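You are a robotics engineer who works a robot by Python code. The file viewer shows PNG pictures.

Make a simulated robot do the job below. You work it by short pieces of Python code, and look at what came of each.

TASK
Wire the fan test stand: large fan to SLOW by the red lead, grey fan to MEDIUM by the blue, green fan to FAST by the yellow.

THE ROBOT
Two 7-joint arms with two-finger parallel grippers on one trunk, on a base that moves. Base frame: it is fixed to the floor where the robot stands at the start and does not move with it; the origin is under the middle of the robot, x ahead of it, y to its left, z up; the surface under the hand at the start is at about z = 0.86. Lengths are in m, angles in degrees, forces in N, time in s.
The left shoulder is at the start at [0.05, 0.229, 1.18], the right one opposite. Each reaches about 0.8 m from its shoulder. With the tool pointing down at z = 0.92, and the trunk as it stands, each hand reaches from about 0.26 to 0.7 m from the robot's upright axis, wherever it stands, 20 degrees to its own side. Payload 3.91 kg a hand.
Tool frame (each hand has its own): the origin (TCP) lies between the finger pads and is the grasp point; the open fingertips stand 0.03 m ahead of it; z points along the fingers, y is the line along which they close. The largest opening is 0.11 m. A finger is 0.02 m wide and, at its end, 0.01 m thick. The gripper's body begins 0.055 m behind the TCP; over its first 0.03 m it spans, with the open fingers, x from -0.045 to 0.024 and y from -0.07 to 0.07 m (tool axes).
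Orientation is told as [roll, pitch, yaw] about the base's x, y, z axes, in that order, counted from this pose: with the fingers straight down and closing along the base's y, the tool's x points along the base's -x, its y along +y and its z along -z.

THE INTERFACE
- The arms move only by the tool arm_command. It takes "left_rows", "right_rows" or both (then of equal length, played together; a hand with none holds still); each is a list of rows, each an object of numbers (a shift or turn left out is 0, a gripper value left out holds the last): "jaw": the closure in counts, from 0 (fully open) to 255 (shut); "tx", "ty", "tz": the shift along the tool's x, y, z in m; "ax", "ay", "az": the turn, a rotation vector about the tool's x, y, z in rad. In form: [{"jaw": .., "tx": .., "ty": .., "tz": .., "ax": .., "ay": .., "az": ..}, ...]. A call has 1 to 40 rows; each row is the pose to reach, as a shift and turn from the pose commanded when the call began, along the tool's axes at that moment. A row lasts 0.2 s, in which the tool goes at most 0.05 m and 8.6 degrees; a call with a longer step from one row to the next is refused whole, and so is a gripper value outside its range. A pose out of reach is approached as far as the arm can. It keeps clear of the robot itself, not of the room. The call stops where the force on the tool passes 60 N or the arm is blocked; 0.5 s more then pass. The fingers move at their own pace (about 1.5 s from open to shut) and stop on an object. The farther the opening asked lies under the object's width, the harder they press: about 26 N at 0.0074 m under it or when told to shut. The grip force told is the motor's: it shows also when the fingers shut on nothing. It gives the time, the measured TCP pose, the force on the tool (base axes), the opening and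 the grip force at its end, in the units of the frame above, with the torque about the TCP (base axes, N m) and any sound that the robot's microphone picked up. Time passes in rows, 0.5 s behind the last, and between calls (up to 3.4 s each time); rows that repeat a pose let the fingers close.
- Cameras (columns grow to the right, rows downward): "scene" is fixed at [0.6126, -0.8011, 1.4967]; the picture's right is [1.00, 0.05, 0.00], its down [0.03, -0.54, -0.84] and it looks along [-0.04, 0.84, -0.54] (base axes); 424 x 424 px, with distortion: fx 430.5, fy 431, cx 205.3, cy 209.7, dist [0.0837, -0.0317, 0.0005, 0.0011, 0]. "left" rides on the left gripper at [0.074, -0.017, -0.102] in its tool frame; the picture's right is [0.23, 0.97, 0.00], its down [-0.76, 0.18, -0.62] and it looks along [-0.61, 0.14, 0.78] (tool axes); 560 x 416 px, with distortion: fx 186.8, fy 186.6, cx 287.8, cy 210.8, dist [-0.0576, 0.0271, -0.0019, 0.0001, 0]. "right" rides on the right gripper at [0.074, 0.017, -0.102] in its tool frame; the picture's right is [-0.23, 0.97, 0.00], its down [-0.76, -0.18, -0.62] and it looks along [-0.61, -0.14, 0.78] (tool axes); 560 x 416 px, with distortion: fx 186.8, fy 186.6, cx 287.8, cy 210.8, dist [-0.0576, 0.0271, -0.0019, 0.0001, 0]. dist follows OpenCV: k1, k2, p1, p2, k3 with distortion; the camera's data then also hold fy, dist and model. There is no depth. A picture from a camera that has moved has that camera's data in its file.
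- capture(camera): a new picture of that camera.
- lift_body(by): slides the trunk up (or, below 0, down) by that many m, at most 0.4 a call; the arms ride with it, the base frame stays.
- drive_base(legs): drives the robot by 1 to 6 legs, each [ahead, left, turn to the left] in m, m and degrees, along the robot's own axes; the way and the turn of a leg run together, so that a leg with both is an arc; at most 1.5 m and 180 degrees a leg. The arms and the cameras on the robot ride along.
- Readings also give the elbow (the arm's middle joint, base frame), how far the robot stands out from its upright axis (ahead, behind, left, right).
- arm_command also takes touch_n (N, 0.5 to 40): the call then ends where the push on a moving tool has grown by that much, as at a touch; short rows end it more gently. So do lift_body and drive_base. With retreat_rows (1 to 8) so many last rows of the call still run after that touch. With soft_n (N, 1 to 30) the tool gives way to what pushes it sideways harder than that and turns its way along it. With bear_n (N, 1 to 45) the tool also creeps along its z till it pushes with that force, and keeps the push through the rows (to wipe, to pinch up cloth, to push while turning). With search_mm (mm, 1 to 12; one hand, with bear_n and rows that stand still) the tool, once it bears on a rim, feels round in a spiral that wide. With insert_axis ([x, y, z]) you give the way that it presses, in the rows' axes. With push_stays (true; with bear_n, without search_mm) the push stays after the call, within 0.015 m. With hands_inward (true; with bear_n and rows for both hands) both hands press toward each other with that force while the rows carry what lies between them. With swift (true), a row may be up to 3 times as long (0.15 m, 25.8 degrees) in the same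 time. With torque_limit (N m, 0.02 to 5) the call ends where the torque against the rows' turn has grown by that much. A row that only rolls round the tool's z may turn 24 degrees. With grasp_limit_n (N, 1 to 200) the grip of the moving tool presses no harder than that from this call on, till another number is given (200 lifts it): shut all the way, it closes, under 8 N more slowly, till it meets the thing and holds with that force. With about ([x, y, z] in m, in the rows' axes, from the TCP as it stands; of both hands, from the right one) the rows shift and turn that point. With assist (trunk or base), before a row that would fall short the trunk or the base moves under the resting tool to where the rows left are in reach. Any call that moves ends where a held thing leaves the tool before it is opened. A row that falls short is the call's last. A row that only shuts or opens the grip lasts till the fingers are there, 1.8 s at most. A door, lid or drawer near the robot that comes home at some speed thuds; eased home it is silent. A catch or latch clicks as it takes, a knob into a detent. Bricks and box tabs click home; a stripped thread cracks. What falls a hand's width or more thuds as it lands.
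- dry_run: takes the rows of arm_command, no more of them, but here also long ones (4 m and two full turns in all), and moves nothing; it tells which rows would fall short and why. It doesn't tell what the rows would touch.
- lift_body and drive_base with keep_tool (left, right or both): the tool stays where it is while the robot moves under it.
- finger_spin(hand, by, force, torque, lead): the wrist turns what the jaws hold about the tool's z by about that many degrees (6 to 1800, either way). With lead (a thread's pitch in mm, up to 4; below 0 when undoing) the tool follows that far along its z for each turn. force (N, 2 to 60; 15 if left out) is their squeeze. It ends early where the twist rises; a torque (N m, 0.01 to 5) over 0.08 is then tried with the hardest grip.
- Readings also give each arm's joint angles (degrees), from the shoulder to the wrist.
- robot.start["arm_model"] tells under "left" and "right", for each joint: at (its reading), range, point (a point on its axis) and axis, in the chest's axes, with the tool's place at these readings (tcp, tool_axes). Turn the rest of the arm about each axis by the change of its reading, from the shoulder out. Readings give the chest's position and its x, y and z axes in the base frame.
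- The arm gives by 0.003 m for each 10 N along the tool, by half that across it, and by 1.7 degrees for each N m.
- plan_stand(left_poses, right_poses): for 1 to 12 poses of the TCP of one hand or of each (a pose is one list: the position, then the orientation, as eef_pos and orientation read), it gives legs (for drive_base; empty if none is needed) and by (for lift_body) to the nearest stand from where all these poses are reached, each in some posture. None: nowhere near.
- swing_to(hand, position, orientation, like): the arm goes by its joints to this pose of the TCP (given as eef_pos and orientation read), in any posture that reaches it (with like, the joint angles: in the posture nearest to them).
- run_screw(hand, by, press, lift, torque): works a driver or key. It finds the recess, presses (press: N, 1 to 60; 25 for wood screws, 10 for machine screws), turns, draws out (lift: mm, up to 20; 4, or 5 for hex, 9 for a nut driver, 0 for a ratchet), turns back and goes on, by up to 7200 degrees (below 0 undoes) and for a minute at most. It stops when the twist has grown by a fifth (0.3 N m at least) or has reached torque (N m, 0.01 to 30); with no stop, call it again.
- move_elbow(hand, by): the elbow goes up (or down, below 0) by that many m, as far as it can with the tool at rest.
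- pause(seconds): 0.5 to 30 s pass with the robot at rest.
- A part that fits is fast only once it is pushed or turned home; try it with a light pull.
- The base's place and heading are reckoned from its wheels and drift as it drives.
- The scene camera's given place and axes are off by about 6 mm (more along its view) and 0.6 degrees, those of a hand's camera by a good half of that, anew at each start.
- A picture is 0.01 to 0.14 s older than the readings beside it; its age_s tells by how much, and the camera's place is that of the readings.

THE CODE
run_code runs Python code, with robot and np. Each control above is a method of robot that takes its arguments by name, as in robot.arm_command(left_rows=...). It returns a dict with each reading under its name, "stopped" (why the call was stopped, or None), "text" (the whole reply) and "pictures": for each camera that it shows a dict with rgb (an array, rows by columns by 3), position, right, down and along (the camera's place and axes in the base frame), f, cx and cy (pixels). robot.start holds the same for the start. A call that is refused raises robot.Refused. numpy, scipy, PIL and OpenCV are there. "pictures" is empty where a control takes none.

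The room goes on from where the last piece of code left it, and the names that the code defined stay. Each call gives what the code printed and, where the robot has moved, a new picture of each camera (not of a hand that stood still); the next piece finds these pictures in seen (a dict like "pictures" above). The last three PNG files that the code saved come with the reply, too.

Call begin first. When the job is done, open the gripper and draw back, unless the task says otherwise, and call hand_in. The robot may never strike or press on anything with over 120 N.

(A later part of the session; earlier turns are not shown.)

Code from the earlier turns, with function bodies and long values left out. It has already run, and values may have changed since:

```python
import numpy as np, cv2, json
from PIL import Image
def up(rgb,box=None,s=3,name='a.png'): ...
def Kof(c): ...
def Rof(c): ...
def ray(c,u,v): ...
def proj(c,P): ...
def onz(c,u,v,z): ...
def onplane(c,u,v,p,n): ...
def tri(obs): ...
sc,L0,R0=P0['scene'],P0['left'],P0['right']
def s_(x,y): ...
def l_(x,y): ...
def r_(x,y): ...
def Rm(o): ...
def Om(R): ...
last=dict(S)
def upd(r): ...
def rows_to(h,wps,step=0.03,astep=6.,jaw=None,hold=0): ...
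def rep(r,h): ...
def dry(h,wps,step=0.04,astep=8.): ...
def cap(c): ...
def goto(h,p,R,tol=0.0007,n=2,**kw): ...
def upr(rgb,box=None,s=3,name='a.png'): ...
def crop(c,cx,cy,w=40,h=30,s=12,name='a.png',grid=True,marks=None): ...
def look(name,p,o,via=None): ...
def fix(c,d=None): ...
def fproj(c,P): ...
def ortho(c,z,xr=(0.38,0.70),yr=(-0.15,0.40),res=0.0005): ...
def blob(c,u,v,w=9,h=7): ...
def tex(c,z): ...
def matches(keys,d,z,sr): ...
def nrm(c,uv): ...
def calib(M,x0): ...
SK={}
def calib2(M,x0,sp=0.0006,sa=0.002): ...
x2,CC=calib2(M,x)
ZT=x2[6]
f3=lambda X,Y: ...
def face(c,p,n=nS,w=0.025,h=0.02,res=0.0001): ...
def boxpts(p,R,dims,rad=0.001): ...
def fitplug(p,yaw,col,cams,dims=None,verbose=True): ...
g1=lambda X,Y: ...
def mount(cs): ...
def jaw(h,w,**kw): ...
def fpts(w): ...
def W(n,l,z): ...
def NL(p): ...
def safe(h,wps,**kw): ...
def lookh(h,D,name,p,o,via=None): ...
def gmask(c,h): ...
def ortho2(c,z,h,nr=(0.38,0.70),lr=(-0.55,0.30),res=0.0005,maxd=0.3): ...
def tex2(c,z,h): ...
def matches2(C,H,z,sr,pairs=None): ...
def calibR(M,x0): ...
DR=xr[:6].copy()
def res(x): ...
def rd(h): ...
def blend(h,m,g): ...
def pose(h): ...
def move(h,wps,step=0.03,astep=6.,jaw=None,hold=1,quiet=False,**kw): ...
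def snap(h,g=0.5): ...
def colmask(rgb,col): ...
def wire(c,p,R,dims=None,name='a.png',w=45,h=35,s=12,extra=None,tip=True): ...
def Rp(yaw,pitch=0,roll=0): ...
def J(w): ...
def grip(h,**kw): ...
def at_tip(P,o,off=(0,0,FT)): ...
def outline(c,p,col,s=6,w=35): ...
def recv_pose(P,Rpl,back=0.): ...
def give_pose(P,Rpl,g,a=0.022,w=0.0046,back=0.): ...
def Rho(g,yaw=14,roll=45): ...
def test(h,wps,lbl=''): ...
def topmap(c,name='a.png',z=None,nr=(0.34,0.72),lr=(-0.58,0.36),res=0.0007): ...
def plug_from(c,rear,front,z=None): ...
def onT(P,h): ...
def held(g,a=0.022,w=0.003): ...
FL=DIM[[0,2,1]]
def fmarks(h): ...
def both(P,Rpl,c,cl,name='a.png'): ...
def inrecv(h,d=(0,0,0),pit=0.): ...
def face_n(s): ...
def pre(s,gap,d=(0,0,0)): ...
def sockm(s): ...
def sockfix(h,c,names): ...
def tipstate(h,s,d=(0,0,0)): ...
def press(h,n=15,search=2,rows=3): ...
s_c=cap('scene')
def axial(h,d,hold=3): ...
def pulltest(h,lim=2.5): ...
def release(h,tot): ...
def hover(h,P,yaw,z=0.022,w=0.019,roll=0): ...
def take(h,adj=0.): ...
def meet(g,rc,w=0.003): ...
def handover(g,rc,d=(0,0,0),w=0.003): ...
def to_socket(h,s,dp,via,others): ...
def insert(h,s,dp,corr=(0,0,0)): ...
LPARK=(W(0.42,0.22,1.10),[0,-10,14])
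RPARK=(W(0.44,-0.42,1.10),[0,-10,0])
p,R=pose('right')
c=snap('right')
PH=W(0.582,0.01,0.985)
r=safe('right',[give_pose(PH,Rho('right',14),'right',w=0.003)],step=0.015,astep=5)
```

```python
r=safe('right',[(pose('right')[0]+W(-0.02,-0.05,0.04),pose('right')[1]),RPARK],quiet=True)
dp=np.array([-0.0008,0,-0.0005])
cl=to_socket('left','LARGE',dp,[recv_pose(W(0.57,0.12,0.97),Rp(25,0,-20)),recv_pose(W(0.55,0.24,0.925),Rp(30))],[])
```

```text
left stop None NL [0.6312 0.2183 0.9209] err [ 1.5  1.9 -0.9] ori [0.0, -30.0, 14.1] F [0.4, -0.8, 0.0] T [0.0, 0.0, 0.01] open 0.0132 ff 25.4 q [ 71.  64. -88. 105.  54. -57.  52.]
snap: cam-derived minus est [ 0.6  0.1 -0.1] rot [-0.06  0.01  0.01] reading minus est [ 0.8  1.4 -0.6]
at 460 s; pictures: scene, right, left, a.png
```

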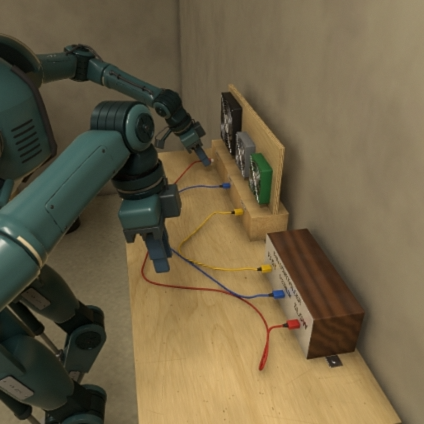

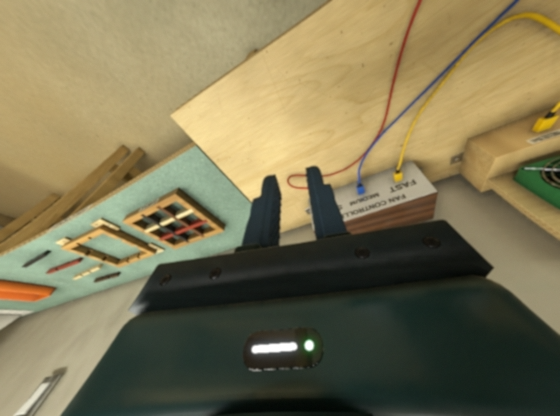

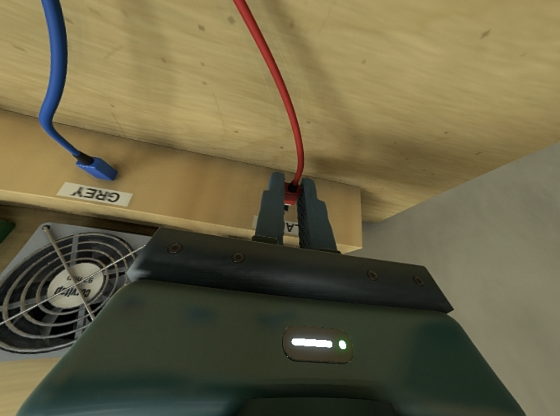

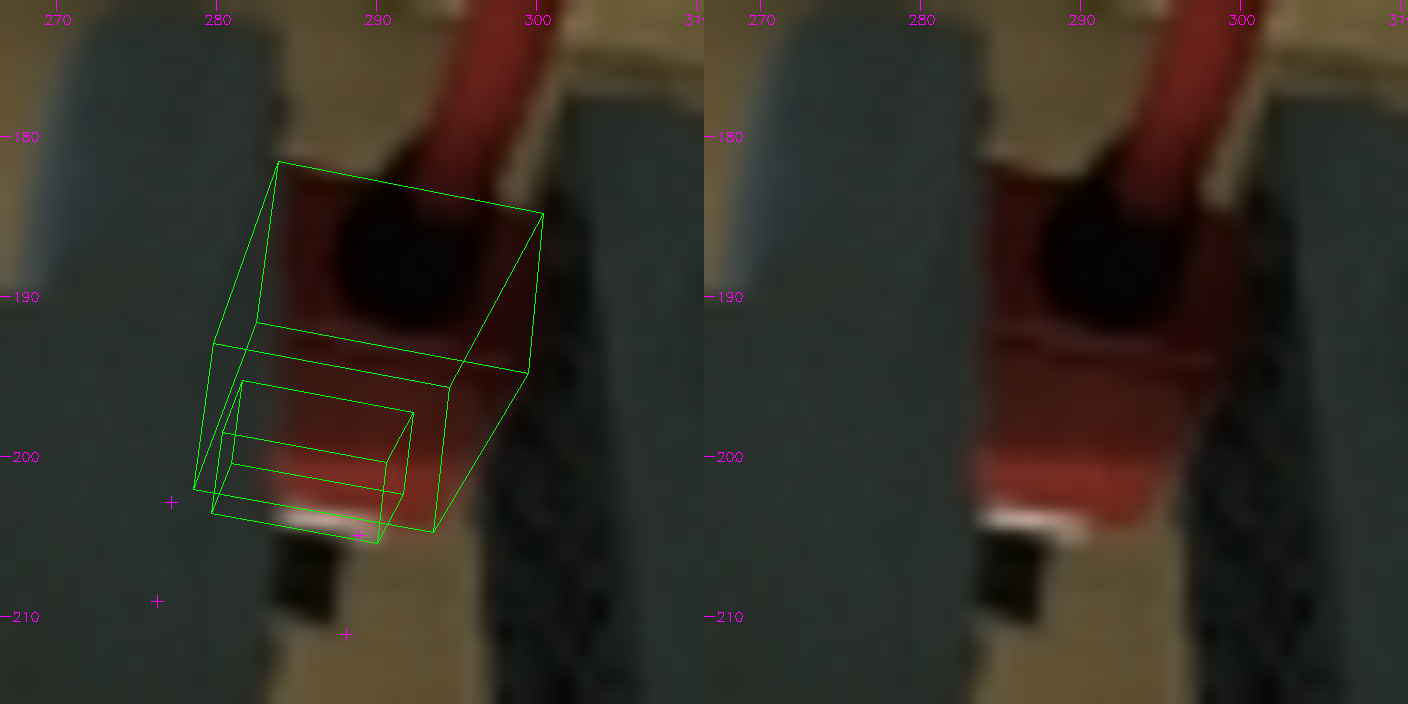

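```python
r,e=insert('left','LARGE',dp,(0,-0.0007,-0.0001))
```

```text
left stop stopped in row 21 (left hand): the force on the tool changed by as much as was asked; the commanded pose now lies on the row's line, as far along as the tool got NL [0.645  0.2171 0.9199] err [-4.4 -0.  -1.8] ori [0.1, -29.7, 14.0] F [-0.8, 0.6, 0.1] T [-0.02, 0.02, -0.01] open 0.0132 ff 25.6 q [ 71.  62. -88. 102.  55. -57.  50.]
   | stopped in row 21 (left hand): the force on the tool changed by as much as was asked; the commanded pose now lies on the row's line, as far along as the tool got
snap: cam-derived minus est [-1.7 -1.4  1.1] rot [-0.07 -0.36  0.11] reading minus est [-0.2 -0.1 -0.3]
tip rel socket (depth,left,up) mm [ 2.7 -0.  -1.4]
t 469.9 stop stopped in row 3 (left hand): it sank and bears again, or is held from two sides; the commanded pose is now the measured one pos [0.577, 0.3668, 0.9211] ori [0.2, -28.8, 14.2] F [-3.0, -0.3, 2.3] T [-0.01, 0.02, 0.0] open 0.0132 ff 26.1 q [71.5, 60.6, -87.3, 99.6, 57.0, -57.7, 48.6] elb [0.2182, 0.4582, 1.1505]
   | left joints allow a turn about the tool's z of: [230.0, -130.0]
   | the left tool went since the first touch: [0.0057, 0.0016, 0.0004]
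   | heard: snap
   | stopped in row 3 (left hand): it sank and bears again, or is held from two sides; the commanded pose is now the measured one
snap: cam-derived minus est [ 0.2 -0.1  1.7] rot [-0.1  -0.04 -0.2 ] reading minus est [ 0.   0.  -0.1]
tip rel socket (depth,left,up) mm [ 7.1 -0.4 -0.5]
at 470 s; pictures: scene, left, a.png
```

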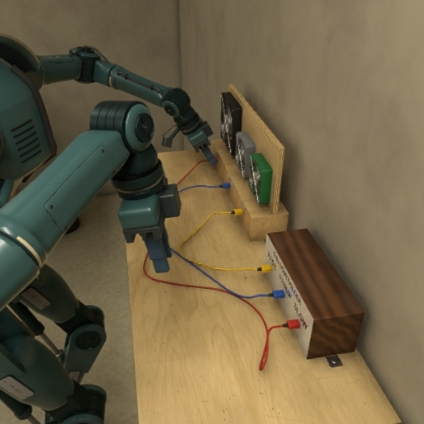

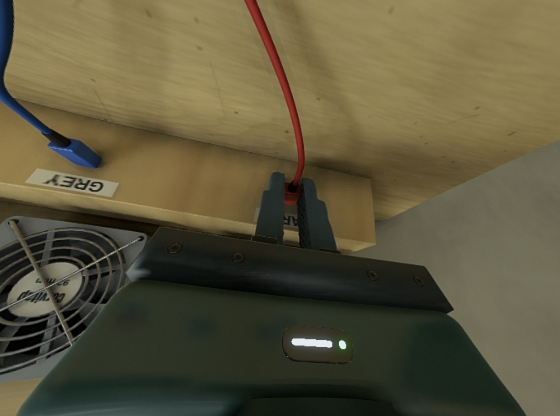

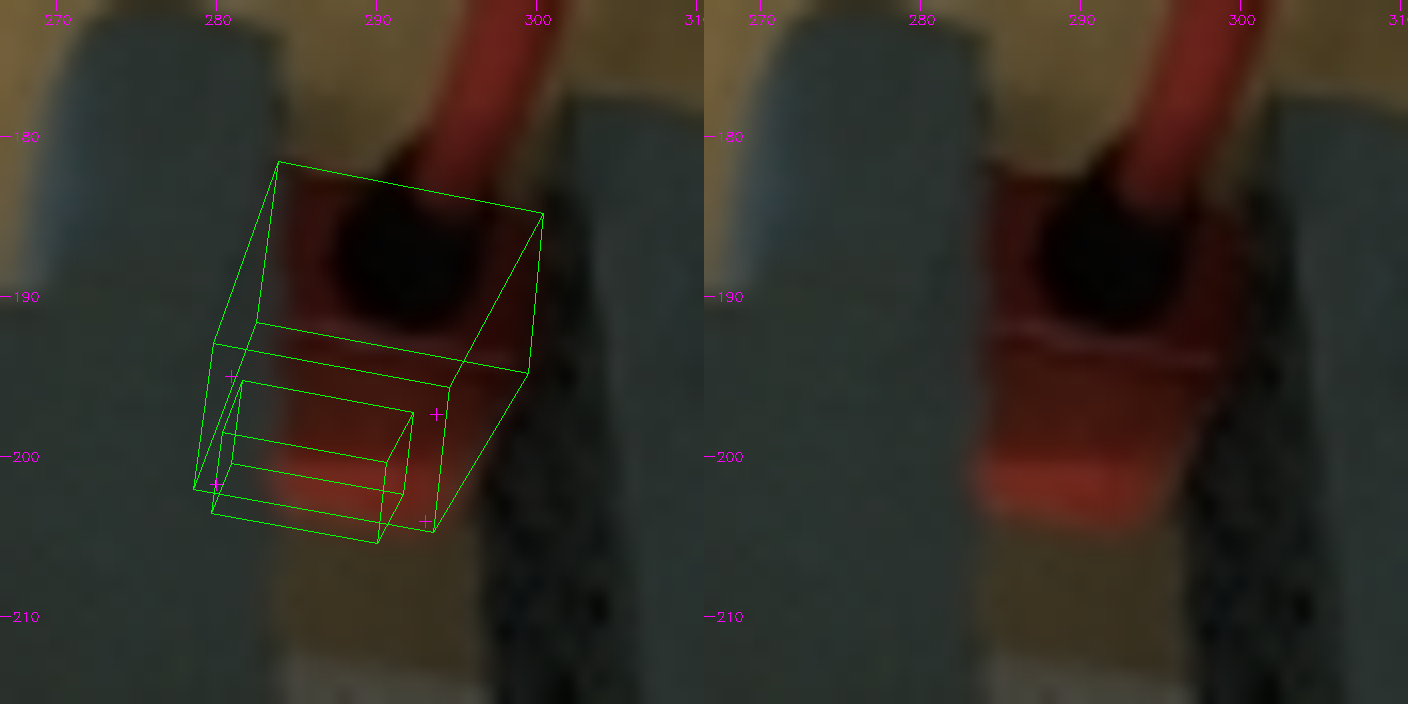

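```python
tot,F=pulltest('left',2.2)
assert F[0]>2.2
release('left',tot+0.0005)
tiles=[]
def insp(h,names,p,o):
    r=safe(h,[(p,o)],quiet=True,jaw=J(0.11)); c=snap(h)
    for s in names:
        Rf=face_n(s); Pp=SK[s]-Rf[:,0]*0.0103
        u,v=fproj(c,Pp)[0]
        a=wire(c,Pp,Rf,FL,None,24,24,7,tip=False); b=crop(c,u,v,24,24,7,None,grid=False); cv2.putText(b,s,(5,20),0,0.7,(255,255,255),2)
        tiles.append(np.vstack([b,a]))
    return c
r=safe('left',[(W(0.57,0.20,1.02),[0,-15,14])],quiet=True)
insp('left',['LARGE'],W(0.58,0.15,0.985),[0,-10,14]) 
insp('left',['GREY','GREEN'],W(0.585,0.01,0.985),[0,-25,14])
r=safe('left',[(W(0.5,0.1,1.08),[0,-10,14]),LPARK],quiet=True)
Image.fromarray(np.hstack(tiles)).save('a.png'); tiles=[]
insp('right',['FAST','MEDIUM','SLOW'],W(0.60,-0.37,0.99),[0,-25,14])
Image.fromarray(np.hstack(tiles)).save('b.png')
```

```text
axial -0.0005 F(n,l,z) [-3.   0.3  1.9] NL [0.6486 0.2163 0.921 ] None []
axial -0.0005 F(n,l,z) [-0.4  0.6  2.6] NL [0.6485 0.2163 0.921 ] None []
axial -0.0005 F(n,l,z) [-0.3 -0.1  2. ] NL [0.6485 0.2163 0.9209] None []
axial -0.0005 F(n,l,z) [3.3 0.7 2.6] NL [0.6485 0.2163 0.9209] None []
axial 0.0035 F(n,l,z) [-3.4  1.4  3.7] NL [0.6486 0.2163 0.921 ] None []
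axial -0.001 F(n,l,z) [-4.   0.8  3.5] NL [0.6486 0.2163 0.921 ] None []
left stop None NL [0.6491 0.2162 0.9207] err [-0.1 -0.1 -1.2] ori [0.2, -28.8, 13.9] F [0.1, -0.2, 0.1] T [-0.02, 0.02, 0.0] open 0.0239 ff 0.0 q [ 71.  61. -87. 100.  57. -58.  49.]
left stop None NL [0.6226 0.2162 0.9728] err [ 2.2  0.7 -1.5] ori [0.2, -28.8, 13.9] F [-0.2, -0.2, 0.3] T [0.02, -0.01, 0.0] open 0.0239 ff 0.1 q [ 75.  66. -84. 109.  60. -65.  49.]
snap: cam-derived minus est [ 0.9  1.1 -0.3] rot [-0.18 -0.05  0.07] reading minus est [ 0.6  2.3 -2.2]
snap: cam-derived minus est [ 0.4 -0.9  0.8] rot [-0.33 -0.11 -0.14] reading minus est [0.4 0.3 0.2]
snap: cam-derived minus est [ 1.3  0.4 -1.4] rot [ 0.15  0.08 -0.08] reading minus est [ 0.6  0.8 -1.6]
at 489 s; pictures: scene, right, left, a.png, b.png
```

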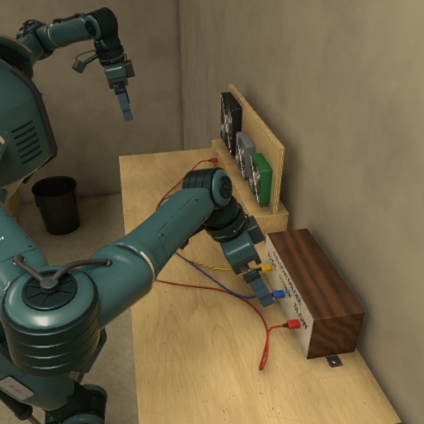

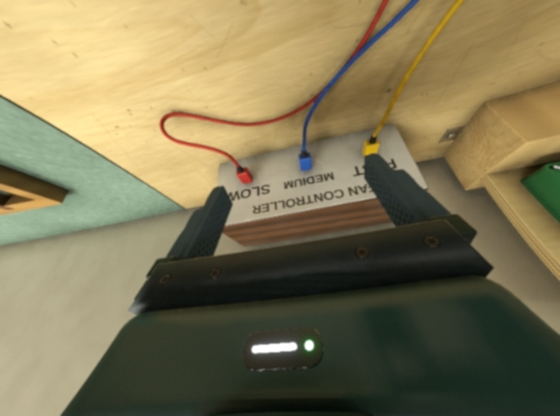

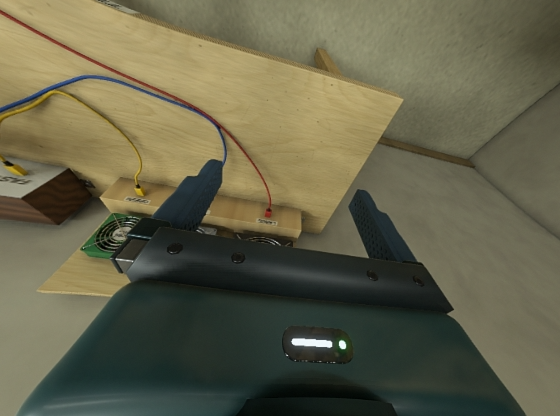

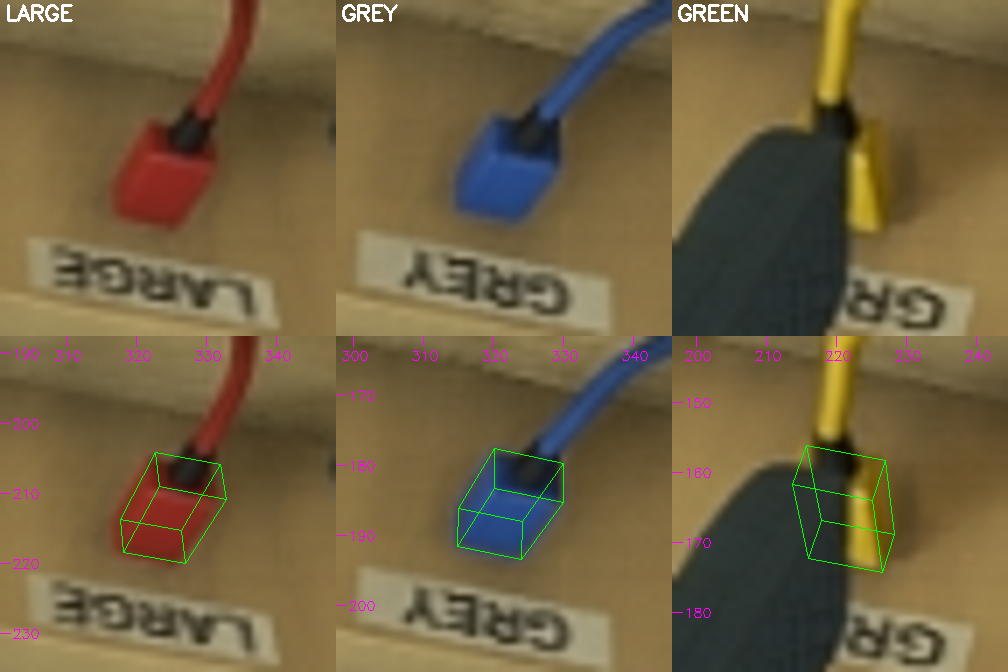

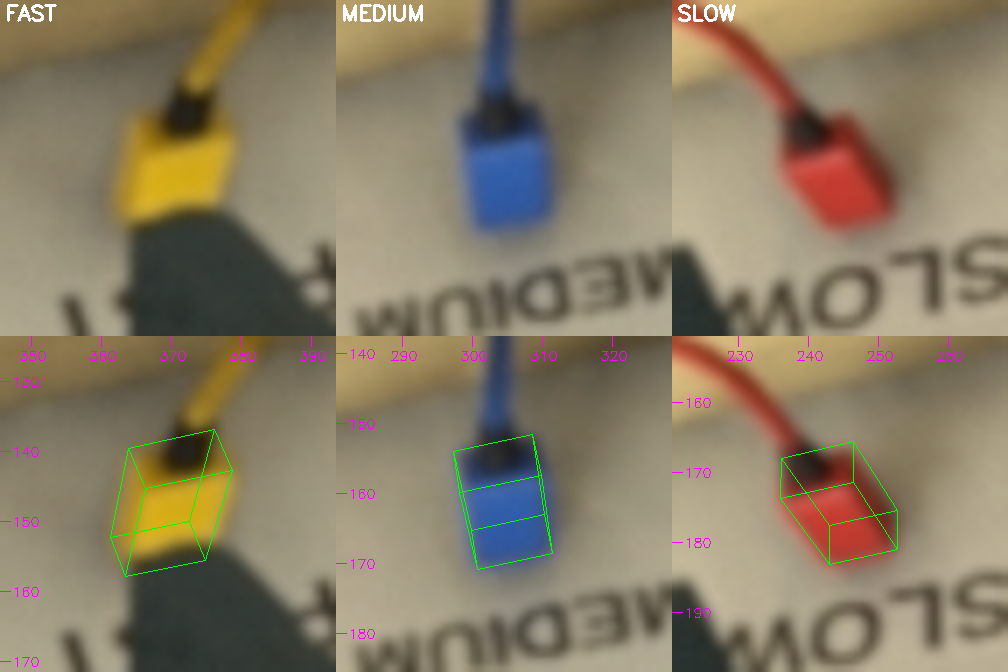

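```python
r=safe('right',[(W(0.52,-0.38,1.08),[0,-15,14]),(W(0.40,-0.42,1.16),[0,-10,14])],quiet=True)
r=safe('left',[(W(0.40,0.12,1.16),[0,-20,14])],quiet=True)
upd(robot.pause(seconds=3)); 
c=snap('right'); cl=snap('left'); s_c=cap('scene')
up(s_c['rgb'],(110,70,390,400),3.5,'a.png')
e1=face(CC['L0'],W(0.383,-0.11,ZT-0.012),w=0.12,h=0.025,res=0.0002); e2=face(fix(R0,DR),W(0.383,-0.11,ZT-0.012),w=0.12,h=0.025,res=0.0002)
Image.fromarray(np.vstack([e1,e2])).save('b.png')
print(last['left_opening'],last['right_opening'],last['left_force'],last['right_force'],last['text'][-300:])
```

```text
left hand would fall short: row 3 (row 3: joint 4 at its end (1 is at the shoulder); short by 0.029 m and 3.0 degrees; the last pose is in reach with the trunk moved by -0.05 m; with assist the robot looks for a place from which the rows are in reach)
Traceback (most recent call last):
  File "code83", line 3, in <module>
    r=safe('left',[(W(0.40,0.12,1.16),[0,-20,14])],quiet=True)
  File "code18", line 7, in safe
    if 'every row is in reach' not in t: print(t); raise RuntimeError('reach')
                                                   ^^^^^^^^^^^^^^^^^^^^^^^^^^^
RuntimeError: reach
at 492 s; pictures: scene, right
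```

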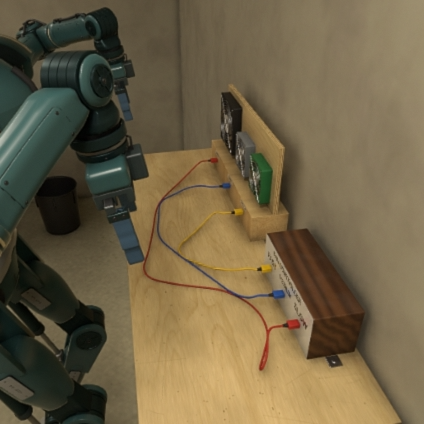

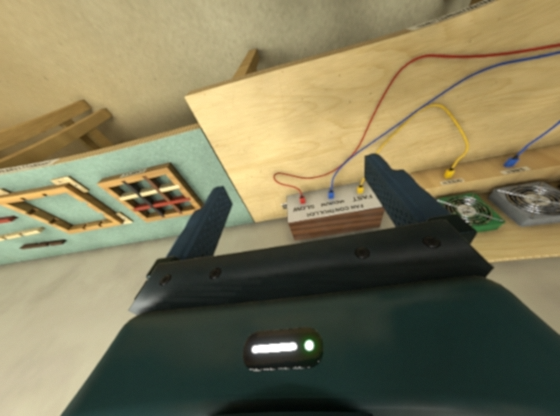

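```python
r=upd(robot.pause(seconds=3)); s_c=cap('scene')
up(s_c['rgb'],(110,70,390,400),3.5,'a.png')
e1=face(CC['L0'],W(0.383,-0.11,ZT-0.012),w=0.12,h=0.025,res=0.0002); e2=face(fix(R0,DR),W(0.383,-0.11,ZT-0.012),w=0.12,h=0.025,res=0.0002)
Image.fromarray(np.vstack([e1,e2])).save('b.png')
print(r['text'])
```

```text
time: 494.9
left_eef_pos: [0.3557, 0.3141, 1.101]
left_orientation: [0.6, -9.9, 13.9]
left_force: [-0.2, -0.6, -0.2]
left_mean force: [0.17, 0.0, 0.0]
left_ft_torque: [0.0, -0.01, 0.02]
left_opening: 0.1095
left_finger_force: 0.0
left_joint angles: [88.4, 86.0, -67.0, 137.5, 97.6, -98.7, 52.0]
left_elbow: [0.0899, 0.4752, 1.2111]
right_eef_pos: [0.4879, -0.3097, 1.1609]
right_orientation: [0.0, -10.1, 14.4]
right_force: [-0.6, -0.1, -0.2]
right_mean force: [0.0, -0.13, 0.07]
right_ft_torque: [0.03, 0.01, -0.04]
right_opening: 0.1102
right_finger_force: 0.0
right_joint angles: [95.3, 85.1, -59.3, 135.6, -71.2, 108.0, -127.2]
right_elbow: [0.3463, -0.5701, 1.215]
trunk travel left (down, up): [-0.425, 0.078]
robot x, y, heading: [0.1266, -0.0715, 13.7]
stands out: [0.345, 0.295, 0.6, 0.6]
chest position: [0.131, -0.0684, 1.2032]
chest axes: [[0.971, 0.2391, 0.0], [-0.2391, 0.971, 0.0], [0.0, 0.0, 1.0]]
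at 495 s; pictures: scene, a.png, b.png
```

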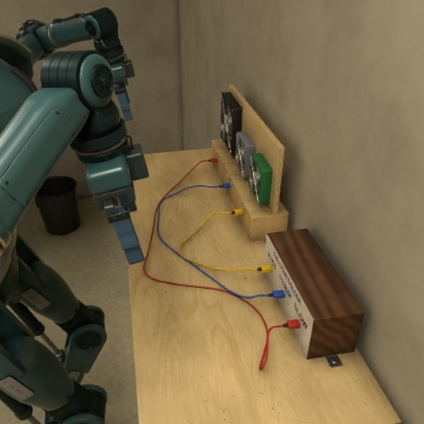

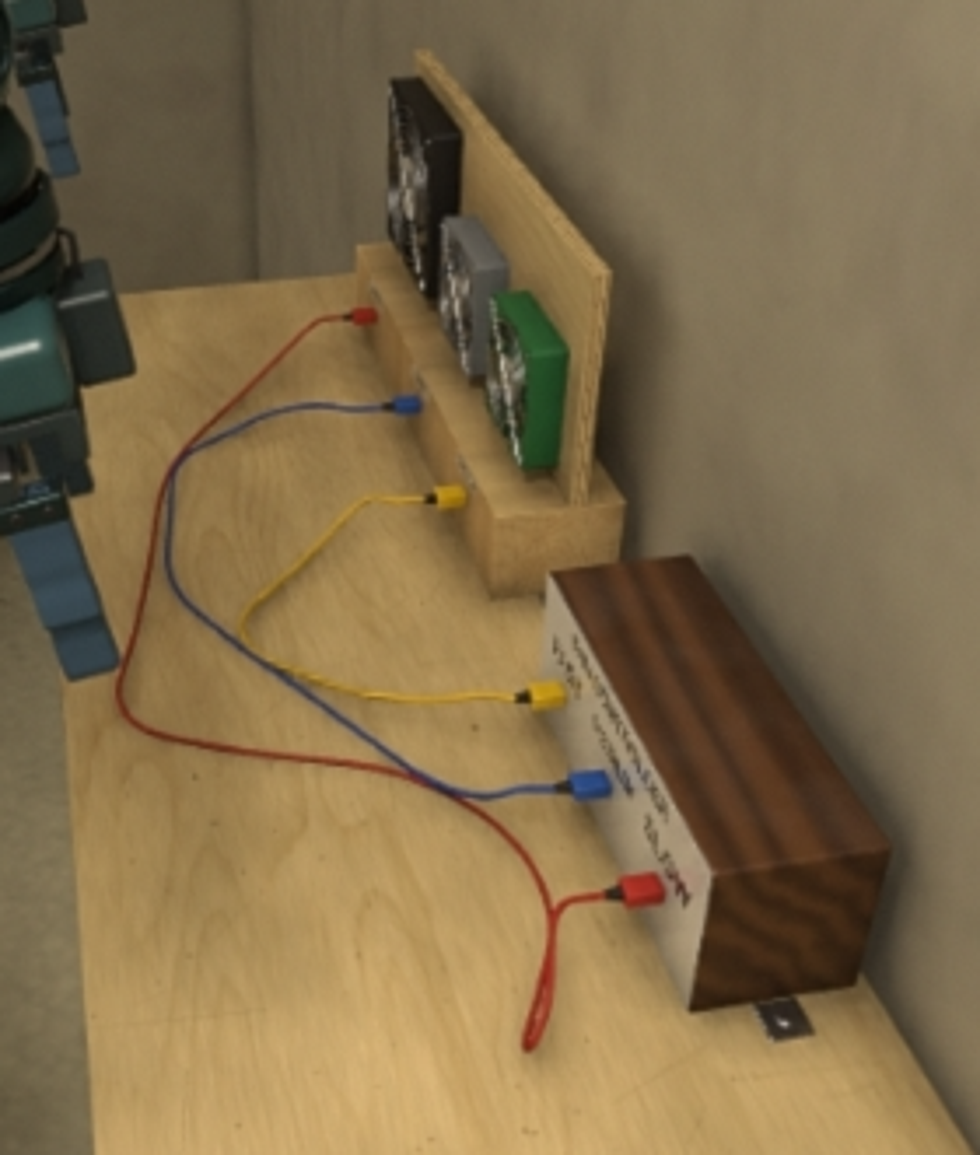

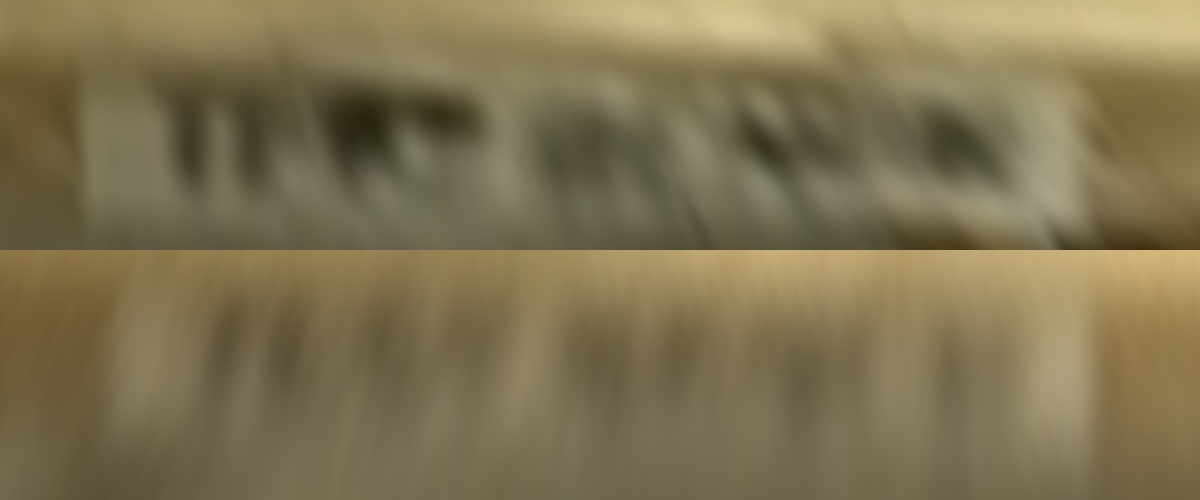

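Request:
hand_in()

```text
Handed in.
```

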